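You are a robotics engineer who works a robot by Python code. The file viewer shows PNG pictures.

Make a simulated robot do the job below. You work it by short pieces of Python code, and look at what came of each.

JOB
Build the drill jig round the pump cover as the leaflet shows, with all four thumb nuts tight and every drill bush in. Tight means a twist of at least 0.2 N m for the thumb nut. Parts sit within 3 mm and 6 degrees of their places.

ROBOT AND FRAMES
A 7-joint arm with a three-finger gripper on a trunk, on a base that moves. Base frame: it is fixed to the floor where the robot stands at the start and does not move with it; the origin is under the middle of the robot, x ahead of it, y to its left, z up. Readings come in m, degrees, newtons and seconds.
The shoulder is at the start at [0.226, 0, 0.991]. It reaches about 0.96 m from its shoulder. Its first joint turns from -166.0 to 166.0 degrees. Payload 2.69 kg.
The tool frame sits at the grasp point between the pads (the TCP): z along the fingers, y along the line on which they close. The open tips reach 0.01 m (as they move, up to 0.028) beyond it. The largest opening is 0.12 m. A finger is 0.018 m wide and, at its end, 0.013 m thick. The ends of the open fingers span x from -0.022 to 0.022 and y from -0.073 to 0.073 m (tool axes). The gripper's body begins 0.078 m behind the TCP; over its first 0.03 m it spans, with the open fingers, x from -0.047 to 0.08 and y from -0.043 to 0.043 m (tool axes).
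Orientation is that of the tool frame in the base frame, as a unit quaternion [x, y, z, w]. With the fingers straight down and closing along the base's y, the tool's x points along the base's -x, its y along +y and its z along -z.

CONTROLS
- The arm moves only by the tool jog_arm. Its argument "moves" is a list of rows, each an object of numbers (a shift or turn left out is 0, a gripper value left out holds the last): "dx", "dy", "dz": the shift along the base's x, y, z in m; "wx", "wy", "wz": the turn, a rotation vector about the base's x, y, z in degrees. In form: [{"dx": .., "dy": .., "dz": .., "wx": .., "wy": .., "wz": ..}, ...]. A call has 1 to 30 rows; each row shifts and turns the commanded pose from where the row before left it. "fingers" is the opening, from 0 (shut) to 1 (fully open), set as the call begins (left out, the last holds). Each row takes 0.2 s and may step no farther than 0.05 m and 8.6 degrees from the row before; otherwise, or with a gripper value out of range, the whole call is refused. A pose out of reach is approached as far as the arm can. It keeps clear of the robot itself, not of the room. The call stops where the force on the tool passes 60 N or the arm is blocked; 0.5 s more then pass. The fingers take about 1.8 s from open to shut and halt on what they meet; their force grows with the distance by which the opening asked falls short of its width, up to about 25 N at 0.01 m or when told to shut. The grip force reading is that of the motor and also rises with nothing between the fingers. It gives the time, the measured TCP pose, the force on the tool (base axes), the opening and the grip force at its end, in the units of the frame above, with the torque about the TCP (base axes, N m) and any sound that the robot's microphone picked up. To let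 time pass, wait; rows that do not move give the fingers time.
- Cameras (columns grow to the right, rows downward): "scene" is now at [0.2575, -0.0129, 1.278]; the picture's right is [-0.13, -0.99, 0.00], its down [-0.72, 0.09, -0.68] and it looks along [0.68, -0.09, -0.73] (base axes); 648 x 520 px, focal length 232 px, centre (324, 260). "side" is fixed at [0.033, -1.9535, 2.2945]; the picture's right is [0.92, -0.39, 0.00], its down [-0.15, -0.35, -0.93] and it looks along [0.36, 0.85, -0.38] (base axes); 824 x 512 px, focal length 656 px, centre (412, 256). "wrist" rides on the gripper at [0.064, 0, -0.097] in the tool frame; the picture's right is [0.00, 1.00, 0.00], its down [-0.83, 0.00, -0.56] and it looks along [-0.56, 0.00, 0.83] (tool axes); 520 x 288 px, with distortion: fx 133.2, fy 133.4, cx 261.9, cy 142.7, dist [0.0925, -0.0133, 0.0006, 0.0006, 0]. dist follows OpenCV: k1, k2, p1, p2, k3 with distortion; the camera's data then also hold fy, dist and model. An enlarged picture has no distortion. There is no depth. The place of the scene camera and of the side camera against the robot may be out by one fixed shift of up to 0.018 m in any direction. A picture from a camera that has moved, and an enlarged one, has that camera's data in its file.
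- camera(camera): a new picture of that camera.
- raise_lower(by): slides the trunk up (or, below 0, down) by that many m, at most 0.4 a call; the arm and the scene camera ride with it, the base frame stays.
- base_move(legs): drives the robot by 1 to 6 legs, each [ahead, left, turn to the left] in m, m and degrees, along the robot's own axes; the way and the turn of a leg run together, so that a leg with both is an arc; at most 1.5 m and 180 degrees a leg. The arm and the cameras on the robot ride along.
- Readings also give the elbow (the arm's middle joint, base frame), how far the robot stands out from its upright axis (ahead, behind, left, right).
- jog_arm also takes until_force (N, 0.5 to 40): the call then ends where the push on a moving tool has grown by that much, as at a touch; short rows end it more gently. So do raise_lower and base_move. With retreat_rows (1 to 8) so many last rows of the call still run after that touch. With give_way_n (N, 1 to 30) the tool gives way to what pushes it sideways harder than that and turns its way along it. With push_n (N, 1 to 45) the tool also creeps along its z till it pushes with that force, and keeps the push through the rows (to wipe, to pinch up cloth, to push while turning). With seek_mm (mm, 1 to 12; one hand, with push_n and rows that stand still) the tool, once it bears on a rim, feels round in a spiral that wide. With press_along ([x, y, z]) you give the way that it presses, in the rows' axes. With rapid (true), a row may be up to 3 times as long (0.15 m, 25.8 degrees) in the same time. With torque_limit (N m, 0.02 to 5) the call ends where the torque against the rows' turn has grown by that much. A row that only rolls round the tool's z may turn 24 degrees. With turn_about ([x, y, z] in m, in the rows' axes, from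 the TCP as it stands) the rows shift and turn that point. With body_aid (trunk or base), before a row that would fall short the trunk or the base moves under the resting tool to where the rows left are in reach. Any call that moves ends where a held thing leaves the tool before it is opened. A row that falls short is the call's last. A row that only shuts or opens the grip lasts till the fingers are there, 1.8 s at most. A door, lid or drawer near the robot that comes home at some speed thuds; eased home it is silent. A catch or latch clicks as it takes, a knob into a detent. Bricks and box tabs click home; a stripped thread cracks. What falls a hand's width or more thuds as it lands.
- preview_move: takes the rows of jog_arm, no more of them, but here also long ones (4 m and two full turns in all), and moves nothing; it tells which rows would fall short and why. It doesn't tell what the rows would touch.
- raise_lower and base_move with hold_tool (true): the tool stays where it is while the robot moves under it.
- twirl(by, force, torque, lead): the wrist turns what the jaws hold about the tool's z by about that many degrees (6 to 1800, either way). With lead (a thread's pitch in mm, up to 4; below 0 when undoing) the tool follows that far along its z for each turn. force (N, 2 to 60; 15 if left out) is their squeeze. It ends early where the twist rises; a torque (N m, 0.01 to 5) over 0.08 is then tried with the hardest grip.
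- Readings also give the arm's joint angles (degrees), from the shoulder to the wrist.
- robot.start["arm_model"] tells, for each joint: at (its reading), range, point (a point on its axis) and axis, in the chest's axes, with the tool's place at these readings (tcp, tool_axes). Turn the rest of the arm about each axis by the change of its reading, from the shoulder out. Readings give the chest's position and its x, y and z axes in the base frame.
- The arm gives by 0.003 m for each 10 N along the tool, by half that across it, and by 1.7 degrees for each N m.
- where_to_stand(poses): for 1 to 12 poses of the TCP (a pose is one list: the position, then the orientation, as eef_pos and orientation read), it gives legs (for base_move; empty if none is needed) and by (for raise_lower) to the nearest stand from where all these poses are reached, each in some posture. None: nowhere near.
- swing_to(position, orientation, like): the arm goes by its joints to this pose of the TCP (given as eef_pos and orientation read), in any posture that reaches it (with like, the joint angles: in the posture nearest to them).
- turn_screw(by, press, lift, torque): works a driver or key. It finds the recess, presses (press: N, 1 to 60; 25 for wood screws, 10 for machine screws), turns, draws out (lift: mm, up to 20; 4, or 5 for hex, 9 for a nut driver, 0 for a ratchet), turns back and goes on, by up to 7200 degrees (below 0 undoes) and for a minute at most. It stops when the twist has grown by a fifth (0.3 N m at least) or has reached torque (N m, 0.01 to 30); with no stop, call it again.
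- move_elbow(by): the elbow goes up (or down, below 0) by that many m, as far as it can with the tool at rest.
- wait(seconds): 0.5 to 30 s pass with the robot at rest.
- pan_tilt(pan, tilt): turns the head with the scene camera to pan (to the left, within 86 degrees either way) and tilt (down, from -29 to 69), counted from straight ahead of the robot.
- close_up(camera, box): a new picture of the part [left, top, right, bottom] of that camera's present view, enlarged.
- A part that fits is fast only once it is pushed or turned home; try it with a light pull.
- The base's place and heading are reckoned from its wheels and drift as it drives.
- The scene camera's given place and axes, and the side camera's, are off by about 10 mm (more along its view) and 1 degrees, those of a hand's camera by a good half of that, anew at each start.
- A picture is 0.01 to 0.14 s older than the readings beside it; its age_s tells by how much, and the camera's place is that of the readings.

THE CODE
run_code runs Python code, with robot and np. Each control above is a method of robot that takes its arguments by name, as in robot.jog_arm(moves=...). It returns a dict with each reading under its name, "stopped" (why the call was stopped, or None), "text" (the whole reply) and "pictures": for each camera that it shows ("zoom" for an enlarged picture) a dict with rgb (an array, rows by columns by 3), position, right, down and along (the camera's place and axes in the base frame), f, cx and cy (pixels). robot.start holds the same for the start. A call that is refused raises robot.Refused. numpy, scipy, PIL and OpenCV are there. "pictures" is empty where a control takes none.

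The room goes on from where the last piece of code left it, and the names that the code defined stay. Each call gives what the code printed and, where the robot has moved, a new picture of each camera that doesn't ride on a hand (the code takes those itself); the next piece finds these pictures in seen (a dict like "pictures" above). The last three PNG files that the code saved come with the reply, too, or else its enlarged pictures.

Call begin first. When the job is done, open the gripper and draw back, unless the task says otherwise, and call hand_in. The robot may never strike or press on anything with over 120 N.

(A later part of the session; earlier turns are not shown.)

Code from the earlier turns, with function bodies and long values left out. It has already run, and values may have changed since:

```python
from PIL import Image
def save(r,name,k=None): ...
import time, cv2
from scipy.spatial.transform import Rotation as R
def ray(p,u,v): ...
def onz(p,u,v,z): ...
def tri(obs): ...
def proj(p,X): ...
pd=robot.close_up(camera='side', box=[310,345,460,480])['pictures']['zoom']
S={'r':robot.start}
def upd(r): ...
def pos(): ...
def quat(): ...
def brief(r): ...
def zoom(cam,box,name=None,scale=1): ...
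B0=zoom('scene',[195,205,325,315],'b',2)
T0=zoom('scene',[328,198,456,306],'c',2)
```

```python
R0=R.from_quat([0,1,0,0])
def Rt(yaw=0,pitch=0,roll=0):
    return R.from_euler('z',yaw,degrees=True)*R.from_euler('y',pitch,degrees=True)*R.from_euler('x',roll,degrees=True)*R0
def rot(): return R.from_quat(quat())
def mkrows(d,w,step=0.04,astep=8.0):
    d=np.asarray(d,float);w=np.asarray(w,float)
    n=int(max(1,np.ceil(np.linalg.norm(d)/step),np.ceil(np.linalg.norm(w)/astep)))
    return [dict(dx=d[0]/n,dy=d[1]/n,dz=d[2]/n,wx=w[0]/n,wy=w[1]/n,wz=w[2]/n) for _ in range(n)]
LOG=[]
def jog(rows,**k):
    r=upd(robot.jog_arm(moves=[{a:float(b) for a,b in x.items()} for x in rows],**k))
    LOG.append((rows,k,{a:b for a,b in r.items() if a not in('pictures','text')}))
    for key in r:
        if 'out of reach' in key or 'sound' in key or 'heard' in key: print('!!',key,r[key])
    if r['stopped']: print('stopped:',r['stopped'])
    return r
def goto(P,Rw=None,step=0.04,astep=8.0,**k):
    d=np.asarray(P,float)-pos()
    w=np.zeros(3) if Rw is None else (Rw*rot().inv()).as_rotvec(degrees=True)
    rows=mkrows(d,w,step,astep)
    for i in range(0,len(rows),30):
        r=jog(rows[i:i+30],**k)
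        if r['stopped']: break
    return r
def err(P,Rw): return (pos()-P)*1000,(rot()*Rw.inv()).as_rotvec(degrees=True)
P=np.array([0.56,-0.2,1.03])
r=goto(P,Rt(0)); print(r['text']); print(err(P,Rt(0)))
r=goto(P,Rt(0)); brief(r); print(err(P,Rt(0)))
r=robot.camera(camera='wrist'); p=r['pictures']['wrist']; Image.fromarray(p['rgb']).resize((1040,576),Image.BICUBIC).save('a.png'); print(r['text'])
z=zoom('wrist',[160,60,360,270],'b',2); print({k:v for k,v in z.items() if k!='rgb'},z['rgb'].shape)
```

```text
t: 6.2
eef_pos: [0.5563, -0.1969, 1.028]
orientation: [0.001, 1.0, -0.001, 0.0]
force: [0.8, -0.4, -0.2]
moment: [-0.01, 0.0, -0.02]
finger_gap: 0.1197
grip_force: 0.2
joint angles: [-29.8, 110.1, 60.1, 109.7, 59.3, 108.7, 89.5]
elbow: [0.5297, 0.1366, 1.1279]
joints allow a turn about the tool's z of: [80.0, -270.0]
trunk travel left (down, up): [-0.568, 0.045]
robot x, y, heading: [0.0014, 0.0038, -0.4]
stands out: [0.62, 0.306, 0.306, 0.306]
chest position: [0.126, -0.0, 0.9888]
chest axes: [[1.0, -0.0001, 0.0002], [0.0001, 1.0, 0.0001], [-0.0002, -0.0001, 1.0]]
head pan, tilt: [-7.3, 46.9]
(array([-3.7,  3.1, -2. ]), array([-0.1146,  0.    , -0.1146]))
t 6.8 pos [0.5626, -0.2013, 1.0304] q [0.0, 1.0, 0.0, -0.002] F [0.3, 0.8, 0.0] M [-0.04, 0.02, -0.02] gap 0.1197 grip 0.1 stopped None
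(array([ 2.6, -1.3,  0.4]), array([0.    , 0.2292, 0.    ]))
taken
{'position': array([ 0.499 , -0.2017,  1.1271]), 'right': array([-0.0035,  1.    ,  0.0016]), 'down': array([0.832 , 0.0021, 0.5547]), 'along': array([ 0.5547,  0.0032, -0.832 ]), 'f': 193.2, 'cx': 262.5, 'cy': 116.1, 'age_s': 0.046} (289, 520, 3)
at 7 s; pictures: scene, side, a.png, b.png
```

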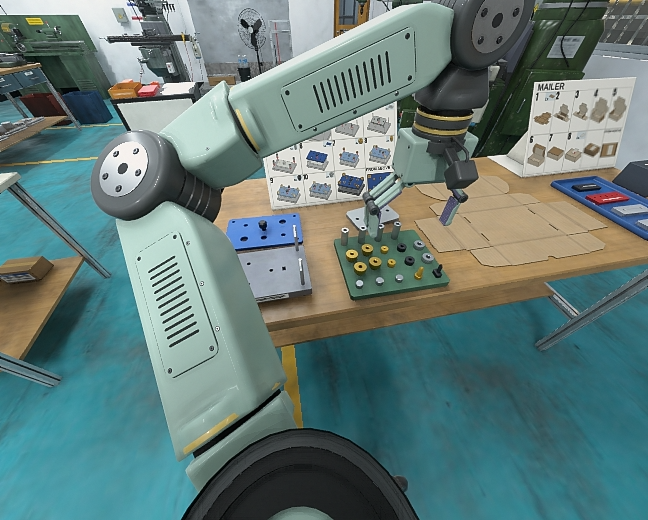

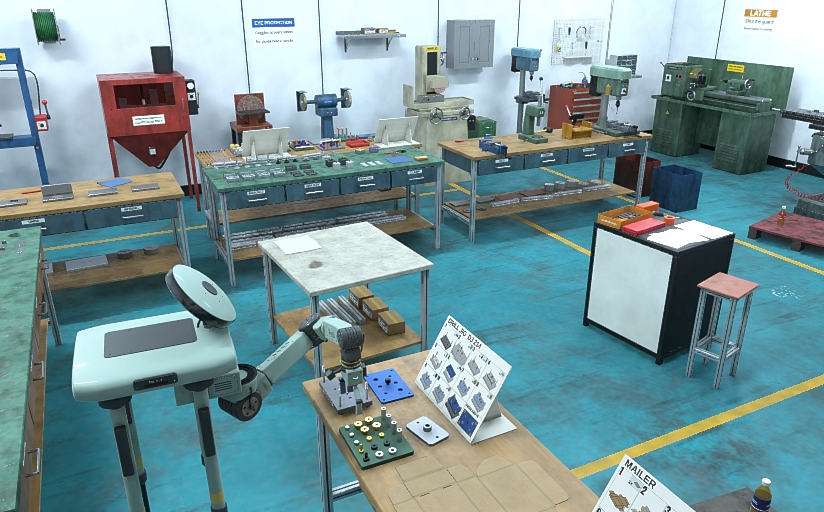

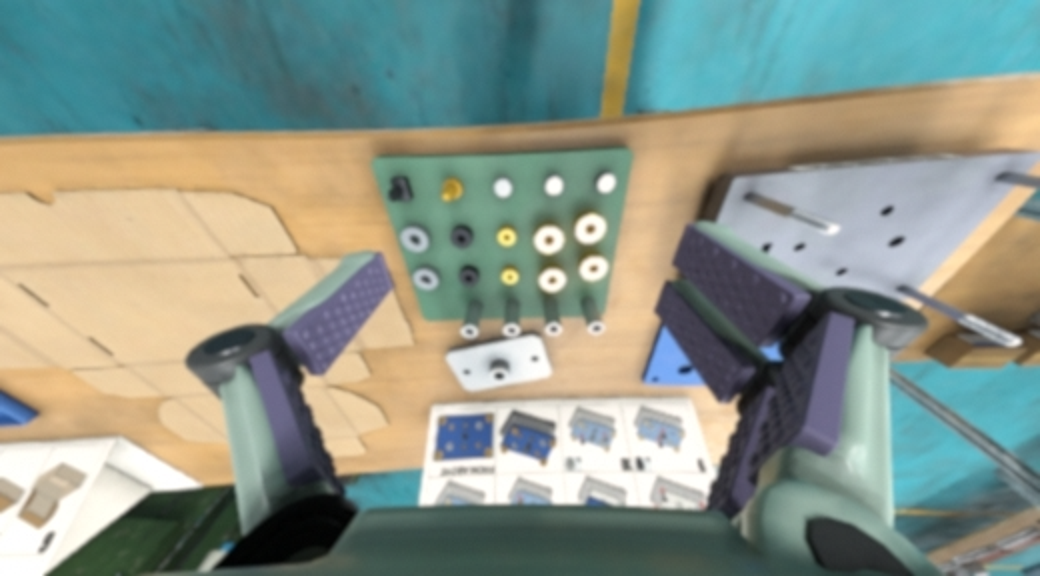

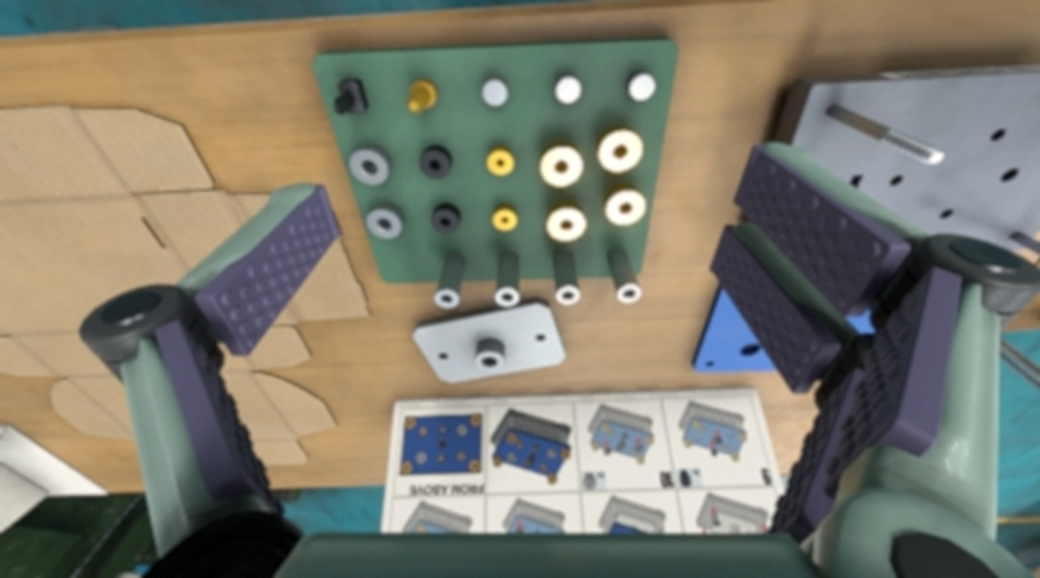

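```python
for i in range(3):
    r=upd(robot.wait(seconds=0.5)); brief(r)
for i in range(3):
    r=jog([{'dx':0}]); brief(r); print(r['joint angles'],r['chest position'])
for d in (0.002,0.002,-0.002,-0.002,-0.002,0.002):
    r=jog([{'dx':d}]); brief(r)
ims=[]
for f in (0.5,0.3,0.15,0.0):
    r=jog([{'dx':0}],fingers=f); brief(r)
    z=zoom('wrist',[170,90,350,190]); z2=zoom('scene',[360,150,480,246])
    ims.append(np.vstack([cv2.resize(z['rgb'],(520,289)),cv2.resize(z2['rgb'],(520,417))]))
Image.fromarray(np.hstack(ims[:2])).save('a.png');Image.fromarray(np.hstack(ims[2:])).save('b.png')
```

```text
t 7.3 pos [0.5624, -0.2012, 1.0304] q [0.0, 1.0, 0.0, -0.001] F [-1.1, 0.3, 0.5] M [0.0, -0.03, 0.0] gap 0.1197 grip 0.0 stopped None
t 7.8 pos [0.5624, -0.2012, 1.0304] q [0.0, 1.0, 0.0, -0.001] F [-0.6, 0.5, -0.5] M [0.02, 0.01, 0.03] gap 0.1197 grip 0.1 stopped None
t 8.3 pos [0.5624, -0.2012, 1.0304] q [0.0, 1.0, 0.0, -0.001] F [0.6, 0.0, 0.0] M [0.01, 0.01, 0.0] gap 0.1197 grip 0.0 stopped None
t 8.6 pos [0.5624, -0.2012, 1.0304] q [0.0, 1.0, 0.0, -0.001] F [0.9, 0.0, -0.3] M [-0.01, 0.02, 0.02] gap 0.1197 grip 0.1 stopped None
[-28.9, 110.4, 60.7, 108.3, 59.8, 109.0, 90.1] [0.1261, 0.0001, 0.9888]
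t 8.9 pos [0.5624, -0.2012, 1.0304] q [0.0, 1.0, 0.0, -0.001] F [-0.3, -0.8, -0.6] M [-0.01, 0.01, -0.01] gap 0.1197 grip 0.1 stopped None
[-28.9, 110.4, 60.7, 108.3, 59.8, 109.0, 90.1] [0.1261, 0.0001, 0.9888]
t 9.2 pos [0.5624, -0.2012, 1.0304] q [0.0, 1.0, 0.0, -0.001] F [0.2, -0.8, 0.3] M [0.0, -0.01, 0.02] gap 0.1197 grip 0.0 stopped None
[-28.9, 110.4, 60.7, 108.3, 59.8, 109.0, 90.1] [0.1261, 0.0001, 0.9888]
t 9.7 pos [0.5638, -0.2006, 1.0306] q [0.0, 1.0, 0.0, -0.001] F [0.1, 0.7, -0.3] M [0.03, -0.01, -0.02] gap 0.1197 grip 0.0 stopped None
t 10.2 pos [0.5645, -0.2002, 1.0296] q [0.0, 1.0, 0.0, -0.001] F [1.1, -0.1, -0.3] M [-0.01, 0.01, -0.03] gap 0.1197 grip 0.0 stopped None
t 10.7 pos [0.5644, -0.2017, 1.0313] q [0.0, 1.0, 0.0, -0.001] F [-0.2, 0.1, -0.1] M [0.0, 0.0, 0.0] gap 0.1197 grip 0.1 stopped None
t 11.2 pos [0.5626, -0.202, 1.0306] q [0.0, 1.0, 0.0, -0.001] F [-0.7, 0.0, 0.7] M [0.0, 0.0, 0.02] gap 0.1197 grip 0.0 stopped None
t 11.7 pos [0.56, -0.2026, 1.0295] q [0.0, 1.0, 0.0, -0.001] F [0.5, -1.2, 0.1] M [0.02, -0.01, 0.03] gap 0.1197 grip 0.1 stopped None
t 12.2 pos [0.5627, -0.2017, 1.0313] q [0.0, 1.0, 0.0, -0.001] F [-0.3, 0.3, 1.3] M [-0.02, -0.02, 0.03] gap 0.1197 grip 0.0 stopped None
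t 13.4 pos [0.5627, -0.2016, 1.0311] q [-0.001, 1.0, 0.0, -0.001] F [0.9, 0.1, 0.1] M [-0.01, 0.01, -0.01] gap 0.0599 grip 0.1 stopped None
t 14.2 pos [0.5627, -0.2016, 1.0311] q [-0.001, 1.0, 0.0, -0.001] F [0.5, 0.1, -0.5] M [-0.03, -0.01, -0.02] gap 0.036 grip 0.0 stopped None
t 15.0 pos [0.5627, -0.2016, 1.0311] q [-0.001, 1.0, 0.0, -0.001] F [0.4, -0.2, -1.1] M [0.02, 0.01, -0.02] gap 0.0179 grip 0.1 stopped None
t 15.8 pos [0.5627, -0.2016, 1.0311] q [-0.001, 1.0, 0.0, -0.001] F [0.1, -0.7, 0.2] M [-0.02, 0.01, 0.0] gap 0.0 grip 20.9 stopped None
at 16 s; pictures: scene, side, a.png, b.png
```

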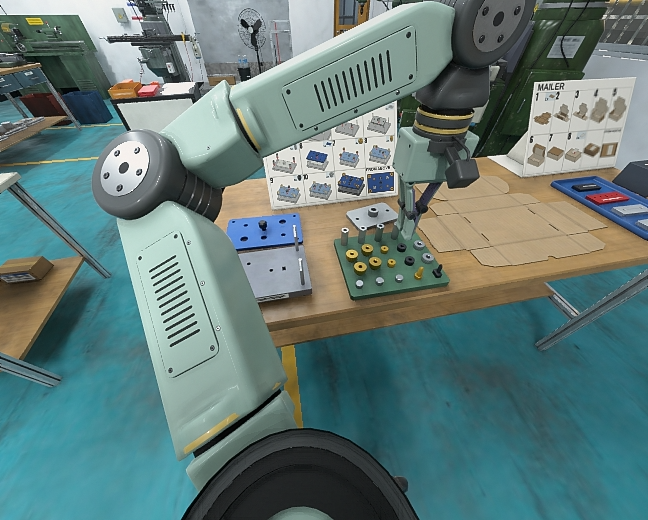

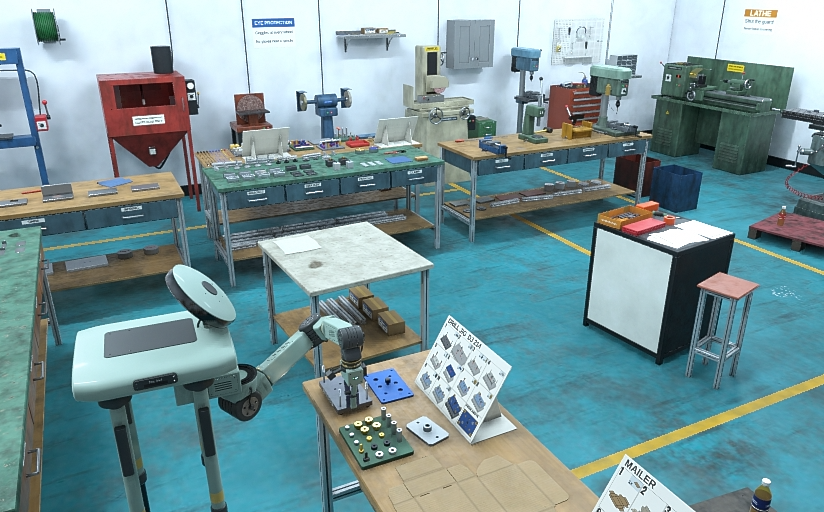

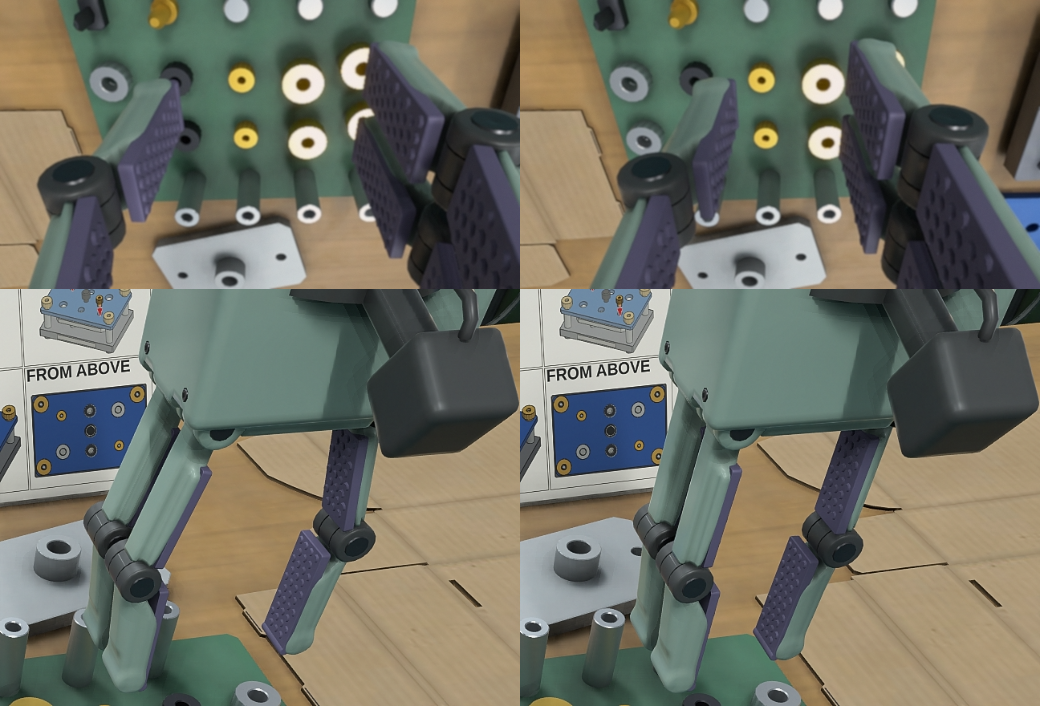

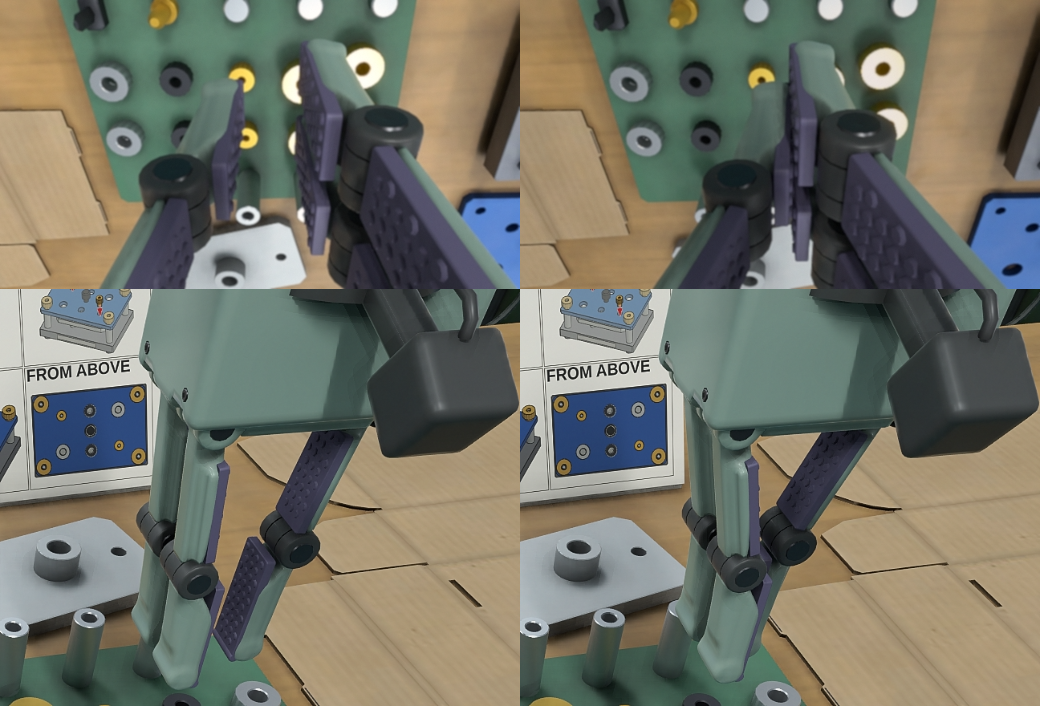

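```python
r=jog([{'dx':0}],fingers=1.0); brief(r)
def ortho(p,z,xr,yr,res=0.0002,interp=cv2.INTER_LINEAR):
    xs=np.arange(xr[1],xr[0],-res); ys=np.arange(yr[1],yr[0],-res)
    X=np.stack(list(np.meshgrid(xs,ys,indexing='ij'))+[np.full((len(xs),len(ys)),z)],-1)
    uv=proj(p,X).astype(np.float32)-PIXOFF
    return cv2.remap(p['rgb'],uv[...,0],uv[...,1],interp),xs,ys
PIXOFF=0.5
def grid(im,xs,ys,step=0.02):
    im=im.copy(); res=xs[0]-xs[1]
    for x in np.arange(np.ceil(xs[-1]/step)*step,xs[0],step):
        i=int(round((xs[0]-x)/res)); cv2.line(im,(0,i),(12,i),(255,0,0),1); cv2.putText(im,'%.3f'%x,(14,i+4),0,0.4,(255,0,0),1)
    for y in np.arange(np.ceil(ys[-1]/step)*step,ys[0],step):
        j=int(round((ys[0]-y)/res)); cv2.line(im,(j,0),(j,12),(255,0,0),1); cv2.putText(im,'%.3f'%y,(j-20,24),0,0.4,(255,0,0),1)
    return im
t0=time.time()
z=zoom('wrist',[180,70,330,175]); print(time.time()-t0,{k:v for k,v in z.items() if k!='rgb'})
im,xs,ys=ortho(z,0.88,(0.52,0.74),(-0.34,-0.07),0.00025); Image.fromarray(grid(im,xs,ys)).save('a.png')
im,xs,ys=ortho(T0,0.88,(0.52,0.74),(-0.34,-0.07),0.00025); Image.fromarray(grid(im,xs,ys)).save('b.png')
for b in ([100,100,200,150],[200,100,286,148],[200,100,240,122]):
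    z=zoom('wrist',b); print(b,z['f'],z['cx'],z['cy'],z['rgb'].shape,z['position'],z['along'])
```

```text
t 17.8 pos [0.5627, -0.2017, 1.0311] q [-0.001, 1.0, 0.0, -0.001] F [0.3, -1.0, 0.5] M [-0.02, -0.01, -0.01] gap 0.12 grip 0.1 stopped None
0.7944388389587402 {'position': array([ 0.4983, -0.2027,  1.1276]), 'right': array([-0.0055,  1.    , -0.0005]), 'down': array([0.8314, 0.0049, 0.5557]), 'along': array([ 0.5556,  0.0027, -0.8314]), 'f': 374.0, 'cx': 278.0, 'cy': 198.8, 'age_s': 0.028}
[100, 100, 200, 150] 788.5 877.1 246.4 (289, 520, 3) [ 0.4983 -0.2027  1.1276] [ 0.5556  0.0027 -0.8314]
[200, 100, 286, 148] 811.1 371.9 256.9 (289, 520, 3) [ 0.4983 -0.2027  1.1276] [ 0.5556  0.0027 -0.8314]
[200, 100, 240, 122] 1758.3 803.6 556.9 (289, 520, 3) [ 0.4983 -0.2027  1.1276] [ 0.5556  0.0027 -0.8314]
at 18 s; pictures: scene, side, a.png, b.png
```

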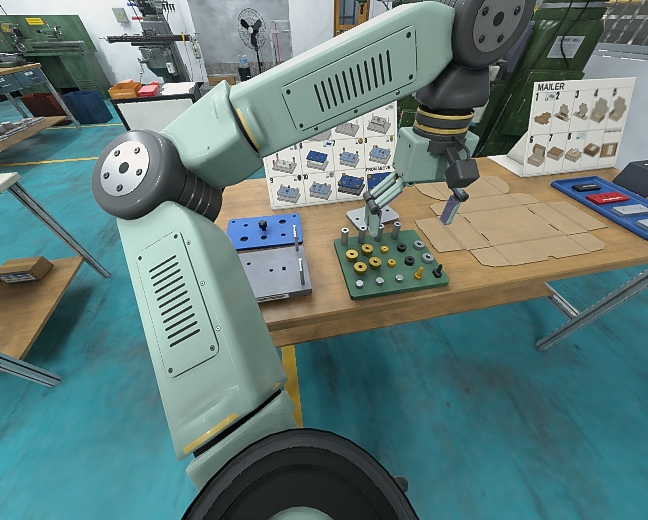

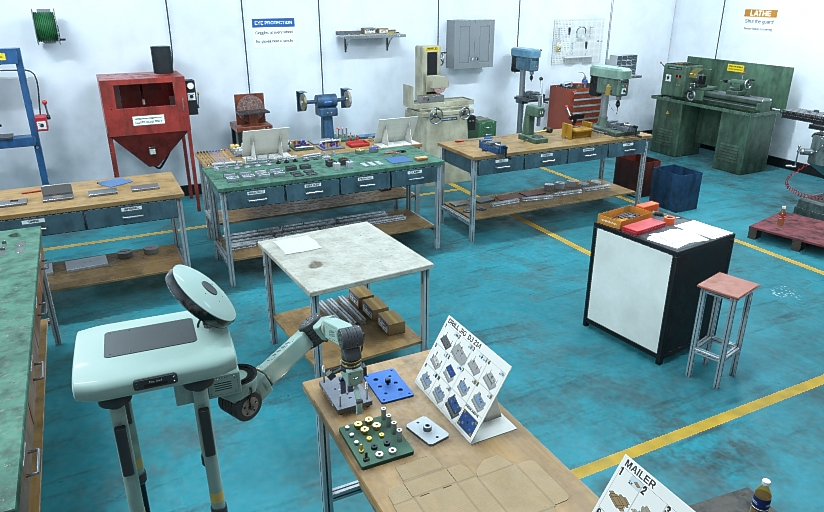

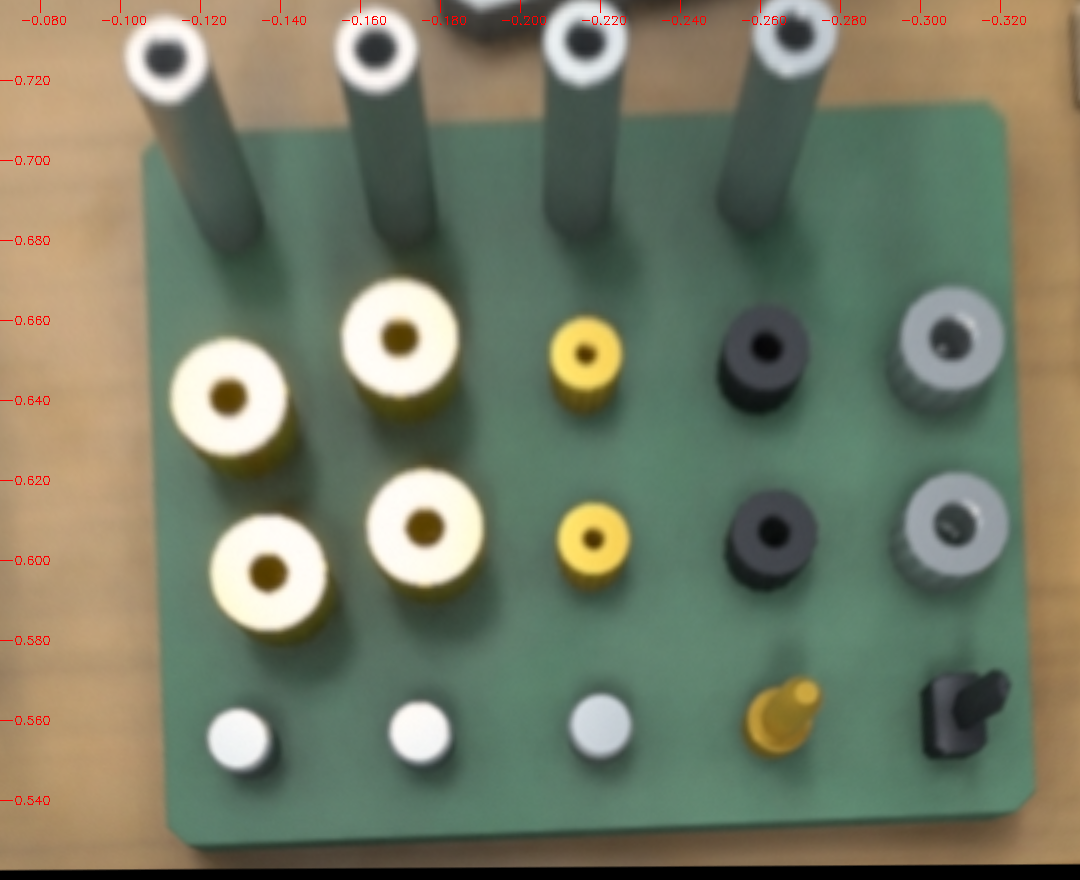

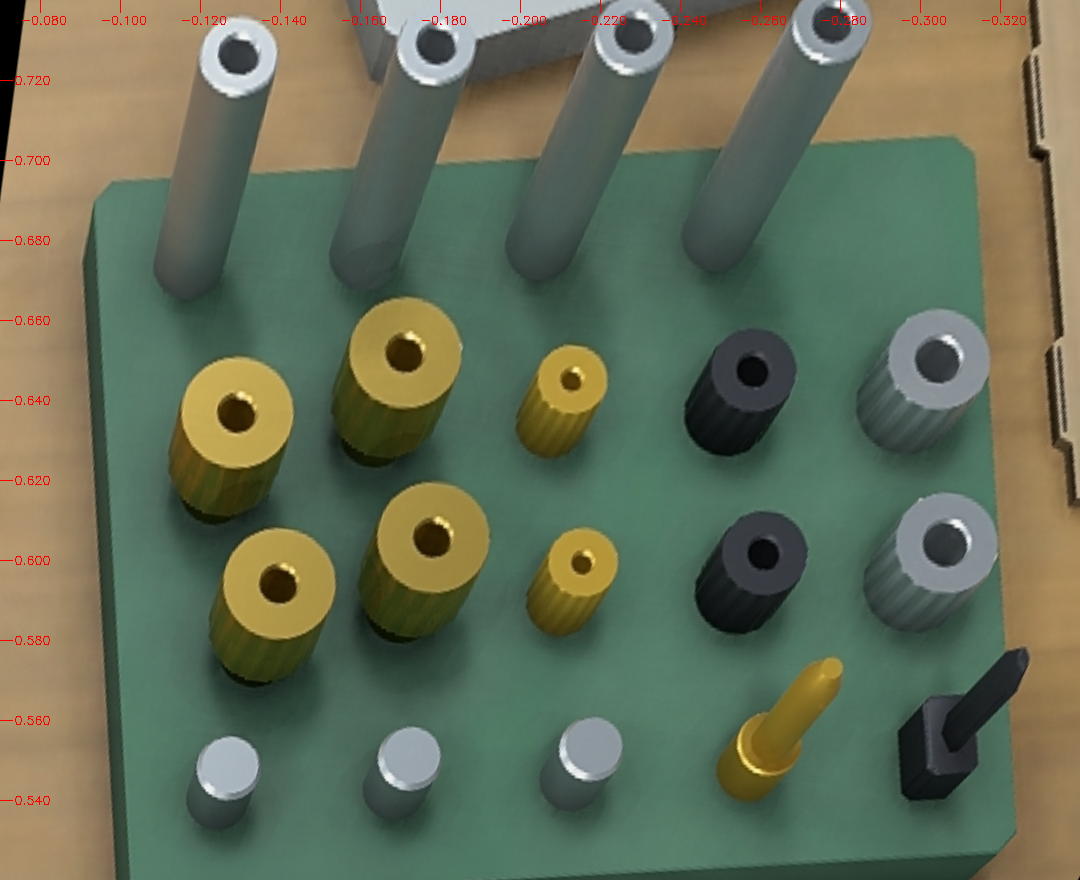

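```python
def wz(box):
    p=zoom('wrist',box); p['tcp']=pos(); p['q']=quat(); p['joints']=S['r']['joint angles']; return p
def wfull():
    r=robot.camera(camera='wrist'); p=r['pictures']['wrist']; p['tcp']=pos(); p['q']=quat(); return p
def wz_at(pf,X,mag=4):
    u,v=proj(pf,X); w=520/mag; h=288/mag
    u=np.clip(u,w/2,520-w/2); v=np.clip(v,h/2,288-h/2)
    return wz([u-w/2,v-h/2,u+w/2,v+h/2])
CAL=[]
def calshot(targets,mag=4):
    upd(robot.wait(seconds=0.5))
    pf=wfull(); zs=[wz_at(pf,X,mag) for X in targets]
    CAL.append(dict(full=pf,zs=zs,r={a:b for a,b in S['r'].items() if a not in('pictures','text')}))
    return pf
TT=[[0.58,-0.16,0.885],[0.58,-0.26,0.885],[0.66,-0.16,0.895],[0.66,-0.26,0.895]]
ims=[]
for yaw,pitch,roll,zz,back in [(0,0,0,1.03,0.06),(0,0,0,0.985,0.02),(-50,0,0,1.0,0.04),(45,0,0,1.0,0.04),(90,0,0,1.0,0.04),(135,0,0,1.0,0.04),(180,0,0,1.0,0.04)]:
    P=np.array([0.62-back*np.cos(np.radians(yaw)),-0.21-back*np.sin(np.radians(yaw)),zz])
    r=goto(P,Rt(yaw,pitch,roll)); print(yaw,err(P,Rt(yaw,pitch,roll)),r['joint angles'])
    ims.append(calshot(TT)['rgb'])
ims.append(ims[0]*0)
Image.fromarray(np.vstack([np.hstack(ims[i:i+2]) for i in range(0,8,2)])).save('a.png')
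```

```text
0 (array([ 0. , -0.4, -0.5]), array([0.1146, 0.    , 0.2292])) [-27.5, 110.9, 61.3, 107.7, 59.8, 108.6, 89.2]
0 (array([-0.2, -1.2, -2.5]), array([ 0.    , -0.1146,  0.1146])) [-27.5, 106.5, 66.9, 106.8, 66.8, 106.1, 93.9]
-50 (array([0.3115, 0.9582, 2.2   ]), array([-0.1039,  0.0485,  0.0493])) [-33.2, 108.6, 64.6, 108.7, 63.2, 106.4, 146.3]
45 (array([ 0.2843, -0.2157,  0.8   ]), array([ 0.1678,  0.1935, -0.2273])) [-25.7, 115.8, 71.8, 103.3, 60.2, 100.1, 50.7]
90 (array([-0.4, -1.2, -1.8]), array([0.081 , 0.081 , 0.3242])) [-22.7, 116.0, 75.0, 97.6, 61.7, 100.0, 8.8]
135 (array([ 1.3157,  2.1843, -0.4   ]), array([ 0.062 , -0.1497,  0.0776])) [-23.3, 115.0, 75.8, 93.8, 63.8, 101.2, -31.4]
180 (array([-1.9,  1.4, -0.5]), array([-0.    , -0.1146,  0.    ])) [-27.4, 115.8, 76.0, 94.6, 62.8, 100.5, -72.8]
at 32 s; pictures: scene, side, a.png
```

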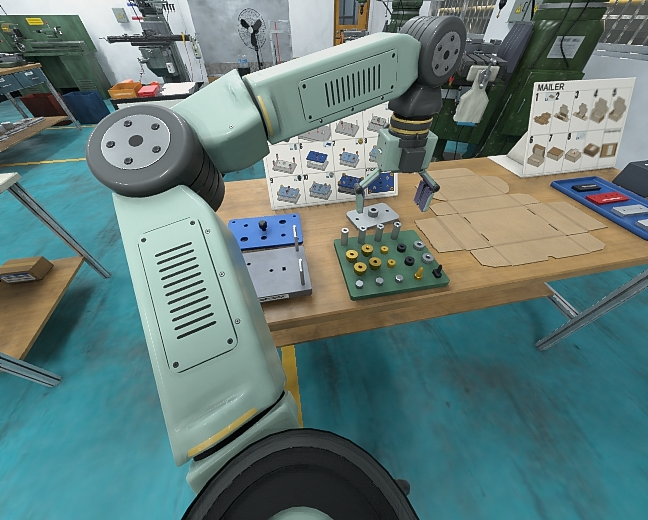

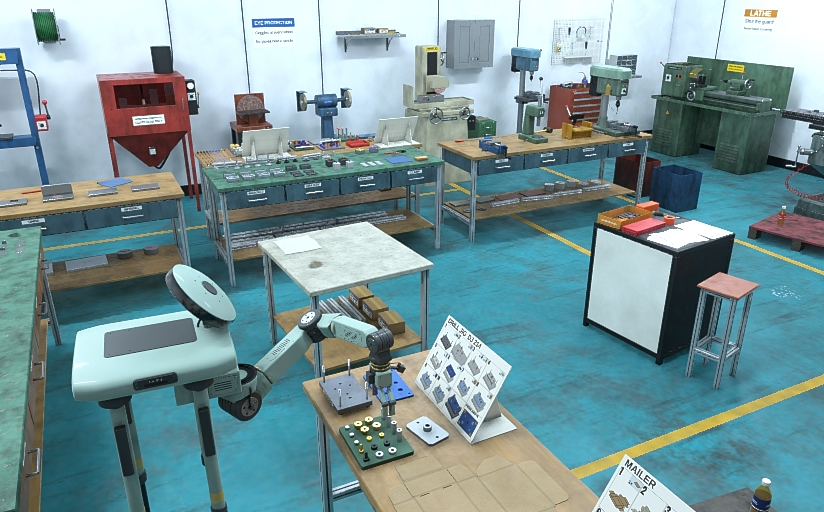

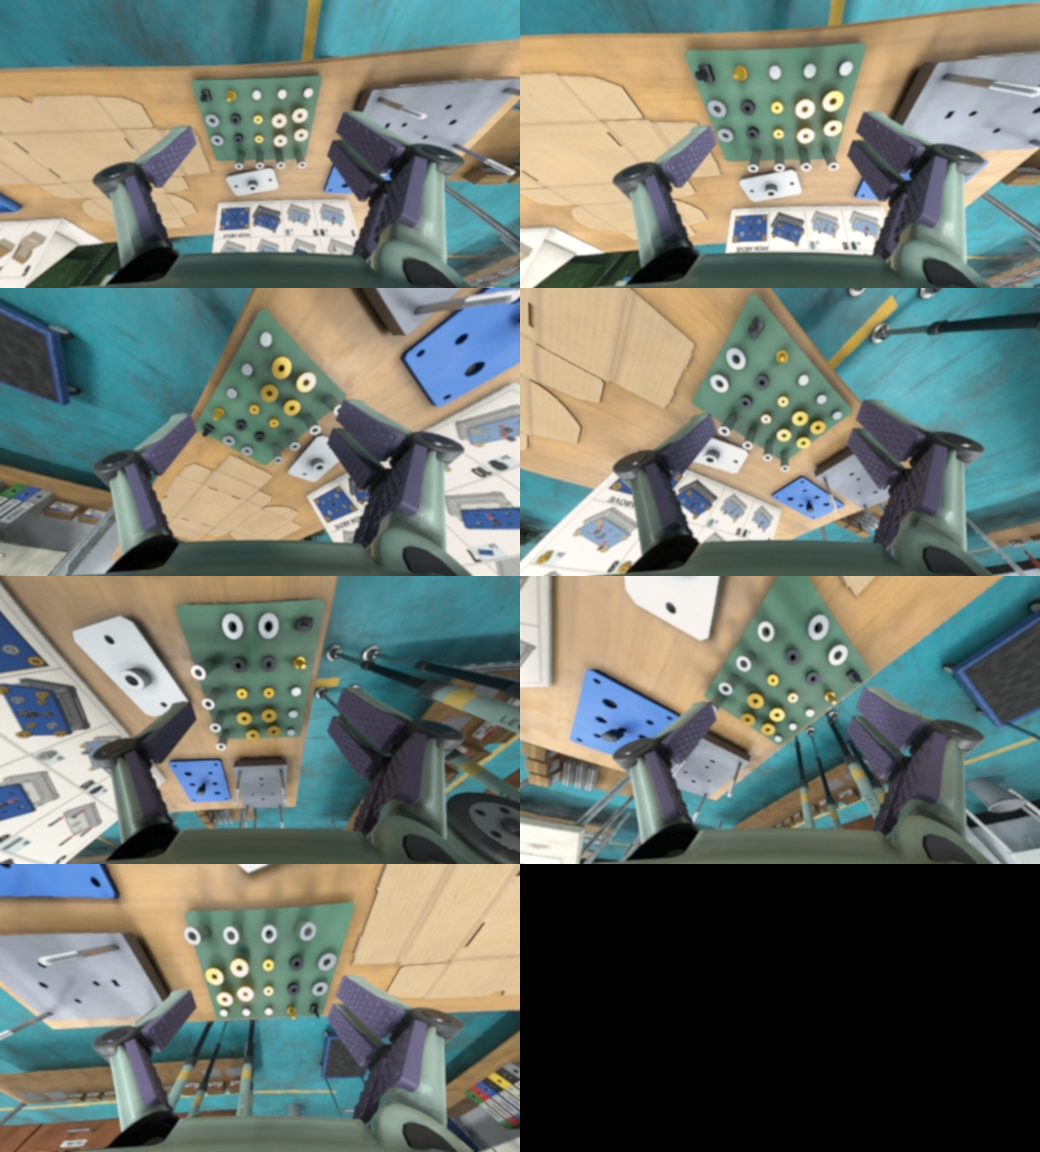

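```python
ims=[]
def tryview(P,Rw,T,mag=4):
    P=np.array(P,float)
    d=P-pos(); w=(Rw*rot().inv()).as_rotvec(degrees=True)
    t=robot.preview_move(moves=[dict(dx=d[0],dy=d[1],dz=d[2],wx=w[0],wy=w[1],wz=w[2])])['text']
    if 'every row' not in t: print('skip',P,t); return
    r=goto(P,Rw); print(err(P,Rw),r['joint angles'])
    ims.append(calshot(T,mag)['rgb'])
tryview([0.62,-0.21,1.01],Rt(180,20,0),TT)
tryview([0.62,-0.25,1.01],Rt(90,0,0),TT)
tryview([0.60,-0.16,1.01],Rt(0,0,-22),TT)
tryview([0.55,-0.21,1.01],Rt(0,-20,0),TT)
tryview([0.60,-0.21,1.01],Rt(0,12,0),TT)
TB=[[0.57,0.13,0.90],[0.57,0.04,0.90],[0.65,0.13,0.90],[0.65,0.04,0.90]]
tryview([0.57,0.085,1.03],Rt(0),TB)
tryview([0.60,0.085,1.0],Rt(0),TB)
tryview([0.62,0.04,1.01],Rt(90),TB)
tryview([0.66,0.085,1.01],Rt(180),TB)
tryview([0.60,0.05,1.01],Rt(45),TB)
if len(ims)%2: ims.append(ims[0]*0)
Image.fromarray(np.vstack([np.hstack(ims[i:i+2]) for i in range(0,len(ims),2)])).save('a.png')
```

```text
(array([ 2. , -2.1,  0.8]), array([ 0.0597, -0.5072, -0.3386])) [-31.7, 115.1, 66.2, 114.6, 77.8, 98.7, -87.3]
(array([-0.9, -0.3,  0.9]), array([-0.081 ,  0.081 ,  0.2429])) [-20.0, 109.4, 68.5, 96.8, 66.9, 107.6, 5.6]
(array([ 0.4,  1.6, -1.9]), array([-0.4851, -0.2249,  0.0437])) [-41.8, 92.2, 52.9, 114.8, 66.4, 99.8, 99.0]
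(array([ 1.5, -0.5, -0.7]), array([ 0.4715, -0.2816, -0.0333])) [-31.5, 115.6, 60.6, 123.6, 72.6, 101.4, 82.0]
(array([-1.6, -0.6,  1.5]), array([-0.1139,  0.048 ,  0.012 ])) [-25.8, 110.0, 69.7, 96.1, 54.4, 108.9, 98.7]
(array([-2.8,  1.2,  0. ]), array([0., 0., 0.])) [-77.7, 109.6, 57.0, 115.2, 56.5, 108.8, 130.9]
(array([ 0.7, -1.2,  0.3]), array([0., 0., 0.])) [-74.0, 107.8, 62.4, 113.3, 61.7, 106.6, 132.2]
(array([ 2.8, -1.3,  0.4]), array([-0.081 ,  0.081 ,  0.3242])) [-68.6, 115.6, 66.9, 109.3, 57.6, 101.1, 40.5]
(array([1.4, 1.2, 0.2]), array([-0.1146,  0.    ,  0.1146])) [-69.3, 116.6, 71.9, 101.3, 59.8, 100.6, -39.4]
(array([-1.4, -1.6,  0. ]), array([ 0.    ,  0.    , -0.1836])) [-69.4, 108.5, 60.8, 113.5, 60.1, 107.2, 81.5]
at 59 s; pictures: scene, side, a.png
```

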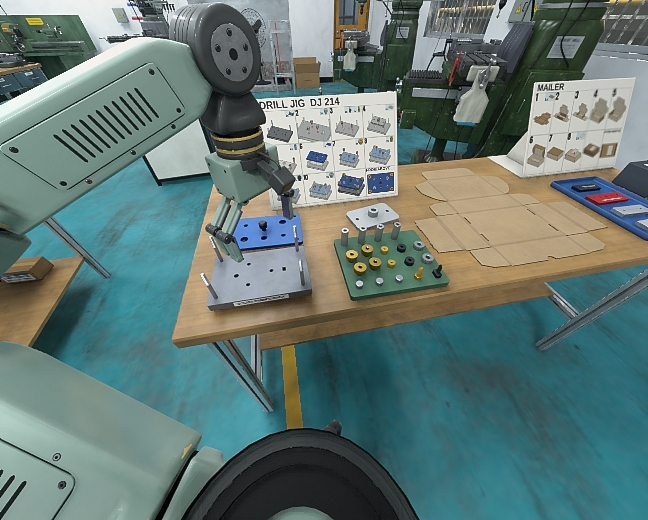

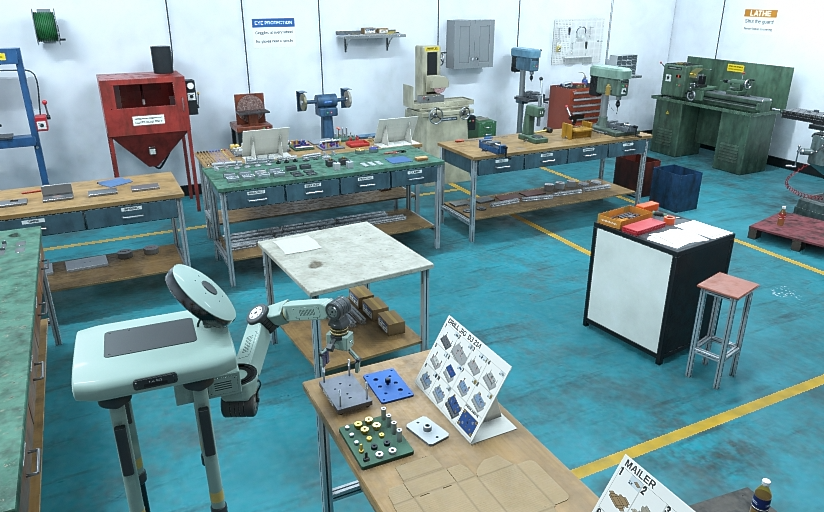

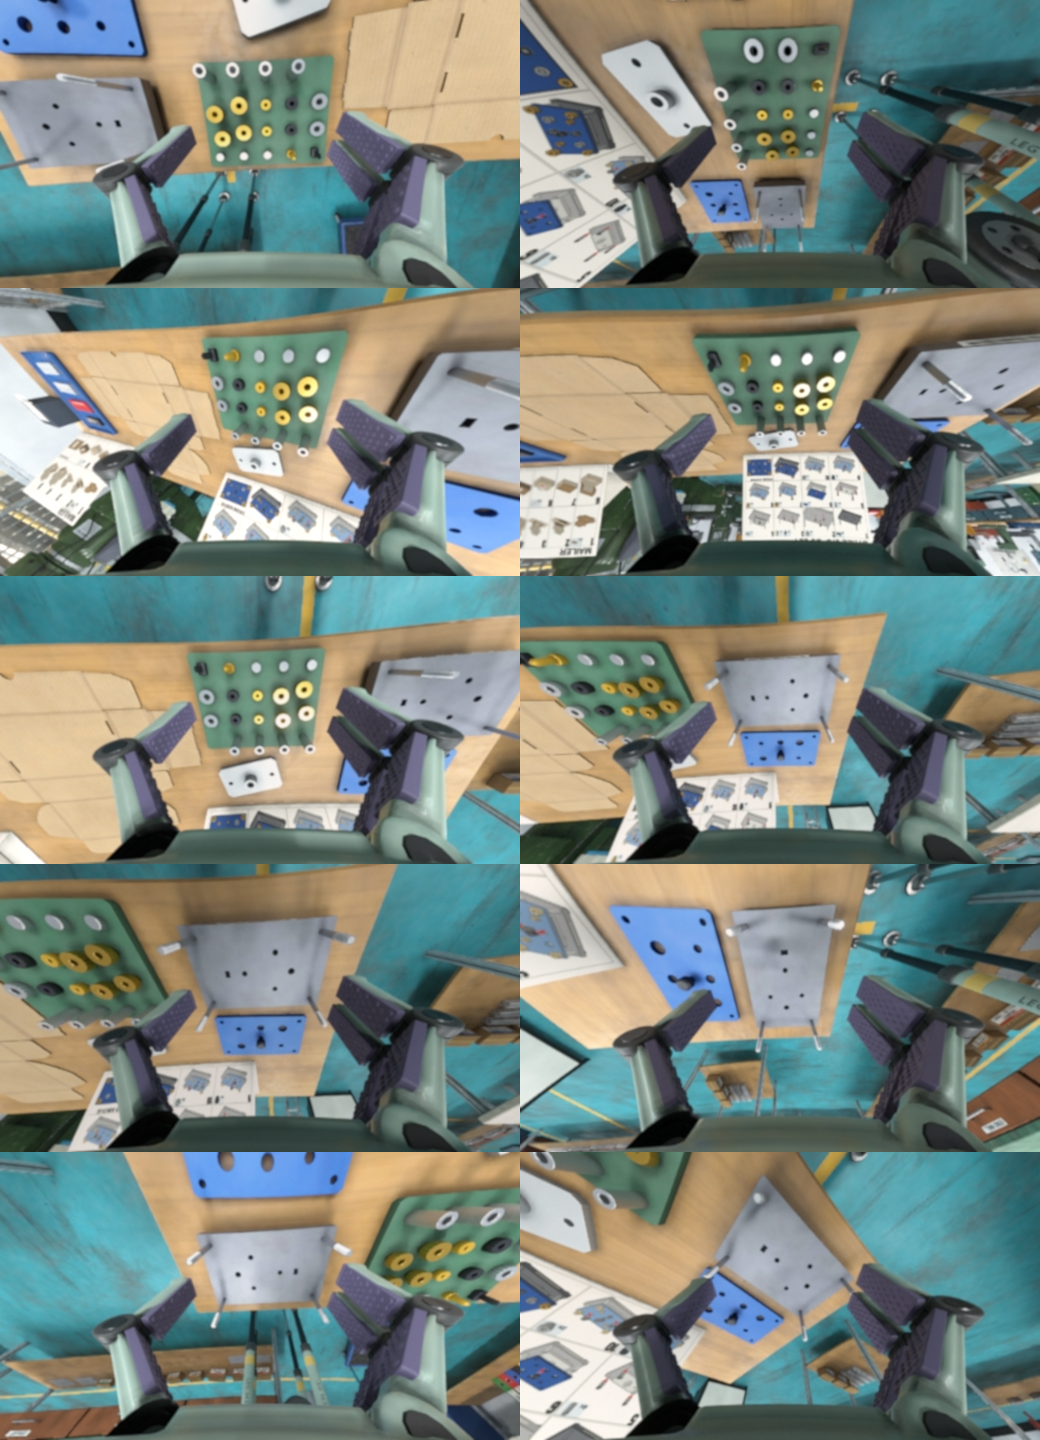

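```python
import copy
from scipy.optimize import least_squares
from scipy import ndimage as ndi
WD=np.zeros(6)   # wrist cam correction: rotvec(rad), shift (camera axes)
SD=np.zeros(6)
def corr(p,D):
    q=dict(p); Rc=np.stack([p['right'],p['down'],p['along']],1)
    U,_,Vt=np.linalg.svd(Rc); Rc=U@Vt
    q['position']=p['position']+Rc@D[3:]; Rn=Rc@R.from_rotvec(D[:3]).as_matrix()
    q['right'],q['down'],q['along']=Rn.T; return q
def inview(p,C,m):
    C=np.asarray(C); H,W=p['rgb'].shape[:2]
    if (C-p['position'])@p['along']<0.02: return False
    uv=proj(p,C+np.array([[m,0,0],[-m,0,0],[0,m,0],[0,-m,0]]))
    return (uv[:,0].min()>1)&(uv[:,0].max()<W-1)&(uv[:,1].min()>1)&(uv[:,1].max()<H-1)
def fitcirc(p,C,radii,search=0.008,res=0.0001,band=0.0007,dbg=False):
    C=np.asarray(C,float); m=max(radii)+search+0.002
    im,xs,ys=ortho(p,C[2],(C[0]-m,C[0]+m),(C[1]-m,C[1]+m),res,cv2.INTER_CUBIC)
    f=cv2.GaussianBlur(im.astype(np.float32),(0,0),1.5)
    gx=cv2.Sobel(f,cv2.CV_32F,1,0)/8; gy=cv2.Sobel(f,cv2.CV_32F,0,1)/8
    a=(gx*gx).sum(2);b=(gy*gy).sum(2);c=(gx*gy).sum(2); g=np.sqrt(a+b)+1e-6
    w=np.tanh(g/6)/(g*g); A=(a-b)*w; Bq=2*c*w
    sc=0
    for r in radii:
        n=int(r/res+8); Y,X=np.mgrid[-n:n+1,-n:n+1]; rr=np.hypot(X,Y); th=np.arctan2(Y,X)
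        k=np.exp(-0.5*((rr-r/res)/2.0)**2); k/=k.sum()
        sc=sc+cv2.filter2D(A,-1,(k*np.cos(2*th)).astype(np.float32))+cv2.filter2D(Bq,-1,(k*np.sin(2*th)).astype(np.float32))
    Y,X=np.mgrid[:im.shape[0],:im.shape[1]]
    sc=np.where(np.hypot(X-m/res,Y-m/res)<=search/res,sc/len(radii),-1)
    cy,cx=np.unravel_index(np.argmax(sc),sc.shape); score=sc.max()
    rs=[r/res for r in radii]; th=np.linspace(0,2*np.pi,72,endpoint=False)
    for it in range(3):
        pts=[];idx=[];ws=[]
        for i,r in enumerate(rs):
            t=np.arange(-band/res,band/res+.01,0.25)
            px=(cx+np.cos(th)[:,None]*(r+t)).astype(np.float32); py=(cy+np.sin(th)[:,None]*(r+t)).astype(np.float32)
            G=np.linalg.norm(cv2.remap(gx,px,py,cv2.INTER_LINEAR)*np.cos(th)[:,None,None]+cv2.remap(gy,px,py,cv2.INTER_LINEAR)*np.sin(th)[:,None,None],axis=2)
            for j in range(len(th)):
                k=G[j].argmax()
                if 0<k<len(t)-1 and G[j,k]>0.7:
                    ww=np.clip(G[j]-0.75*G[j,k],0,None); tt=(ww*t).sum()/ww.sum()
                    pts.append((cx+np.cos(th[j])*(r+tt),cy+np.sin(th[j])*(r+tt)));idx.append(i);ws.append(min(1,G[j,k]/4))
        if len(pts)<20: return None
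        pts=np.array(pts);idx=np.array(idx);ws=np.array(ws)
        fun=lambda x: np.r_[(np.hypot(pts[:,0]-x[0],pts[:,1]-x[1])-x[2:][idx])*ws,0.05*(x[2:]-np.array(radii)/res)]
        s=least_squares(fun,[cx,cy]+list(rs),loss='cauchy',f_scale=0.0001/res*1.2); cx,cy=s.x[:2]; rs=list(s.x[2:])
    e=np.abs(np.hypot(pts[:,0]-cx,pts[:,1]-cy)-np.array(rs)[idx])*res
    X=np.array([xs[0]-cy*res,ys[0]-cx*res,C[2]])
    out=dict(X=X,uv=proj(p,X),r=np.array(rs)*res,score=float(score),inl=float((e<0.00025).sum()/(72*len(rs))))
    if dbg:
        im=im.copy()
        for r in rs:
            for t in th[::2]: cv2.circle(im,(int(round(cx+r*np.cos(t))),int(round(cy+r*np.sin(t)))),1,(255,0,0),-1)
        out['im']=im
    return out
# first positions from two views
za=CAL[0]['zs'][0]
F={'nut1':([0.593,-0.136,0.888],[0.014,0.0045]),'nut2':([0.636,-0.129,0.888],[0.014,0.0045]),'nut3':([0.604,-0.175,0.888],[0.014,0.0045]),'nut4':([0.650,-0.170,0.888],[0.014,0.0045]),
'sb1':([0.603,-0.217,0.882],[0.009,0.0027]),'sb2':([0.649,-0.215,0.882],[0.009,0.0027]),'mb1':([0.605,-0.262,0.882],[0.011,0.004]),'mb2':([0.650,-0.260,0.882],[0.011,0.004]),
'lb1':([0.607,-0.307,0.882],[0.013,0.0055]),'lb2':([0.653,-0.306,0.882],[0.013,0.0055]),
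'bt1':([0.554,-0.129,0.881],[0.0075]),'bt2':([0.556,-0.174,0.881],[0.0075]),'bt3':([0.558,-0.219,0.881],[0.0075]),
'sp1':([0.688,-0.124,0.917],[0.008,0.0045]),'sp2':([0.690,-0.169,0.917],[0.008,0.0045]),'sp3':([0.692,-0.214,0.917],[0.008,0.0045]),'sp4':([0.694,-0.259,0.917],[0.008,0.0045])}
pc=CAL[13]['full']
for n,uv,rr in [('hA',(275,952-864),[0.0045]),('hB',(274,989-864),[0.0045]),('hC',(244,974-864),[0.0045]),('hR',(291,971-864),[0.0055])]:
    F[n]=(onz(pc,*uv,0.879),rr); print(n,F[n][0])
F={k:[np.array(v[0],float),list(v[1])] for k,v in F.items()}
def best_pic(ps,C,m):
    best=None
    for p in ps:
        if inview(p,C,m):
            H,W=p['rgb'].shape[:2]; uv=proj(p,C); d=min(uv[0],W-uv[0],uv[1],H-uv[1])
            if best is None or d>best[0]: best=(d,p)
    return None if best is None else best[1]
def detect(search,names=None):
    obs=[]
    for i,c in enumerate(CAL):
        ps=[corr(p,WD) for p in c['zs']]
        for n in (names or F):
            C,rad=F[n]; p=best_pic(ps,C,max(rad)+0.001)
            if p is None: continue
            o=fitcirc(p,C,rad,search,res=0.00015,dbg=True)
            if o is None: continue
            o.update(i=i,n=n,xy=np.array([(o['uv'][0]-p['cx'])/p['f'],(o['uv'][1]-p['cy'])/p['f']])); obs.append(o)
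    return obs
t0=time.time(); OBS=detect(0.013); print(time.time()-t0,len(OBS))
def sheet(obs,name,w=16,s=90):
    L=[]
    for o in obs:
        im=cv2.resize(o['im'],(s,s),interpolation=cv2.INTER_AREA); cv2.putText(im,'%s %s %.1f'%(o.get('i',''),o.get('n',''),o['inl']),(0,10),0,0.35,(255,255,0),1); L.append(im)
    while len(L)%w: L.append(L[0]*0)
    Image.fromarray(np.vstack([np.hstack(L[i:i+w]) for i in range(0,len(L),w)])).save(name+'.png')
sheet(OBS,'a')
```

```text
hA [0.5836 0.1044 0.879 ]
hB [0.6457 0.1065 0.879 ]
hC [0.6181 0.0544 0.879 ]
hR [0.6129 0.1327 0.879 ]
20.202250480651855 219
at 59 s; pictures: a.png
```

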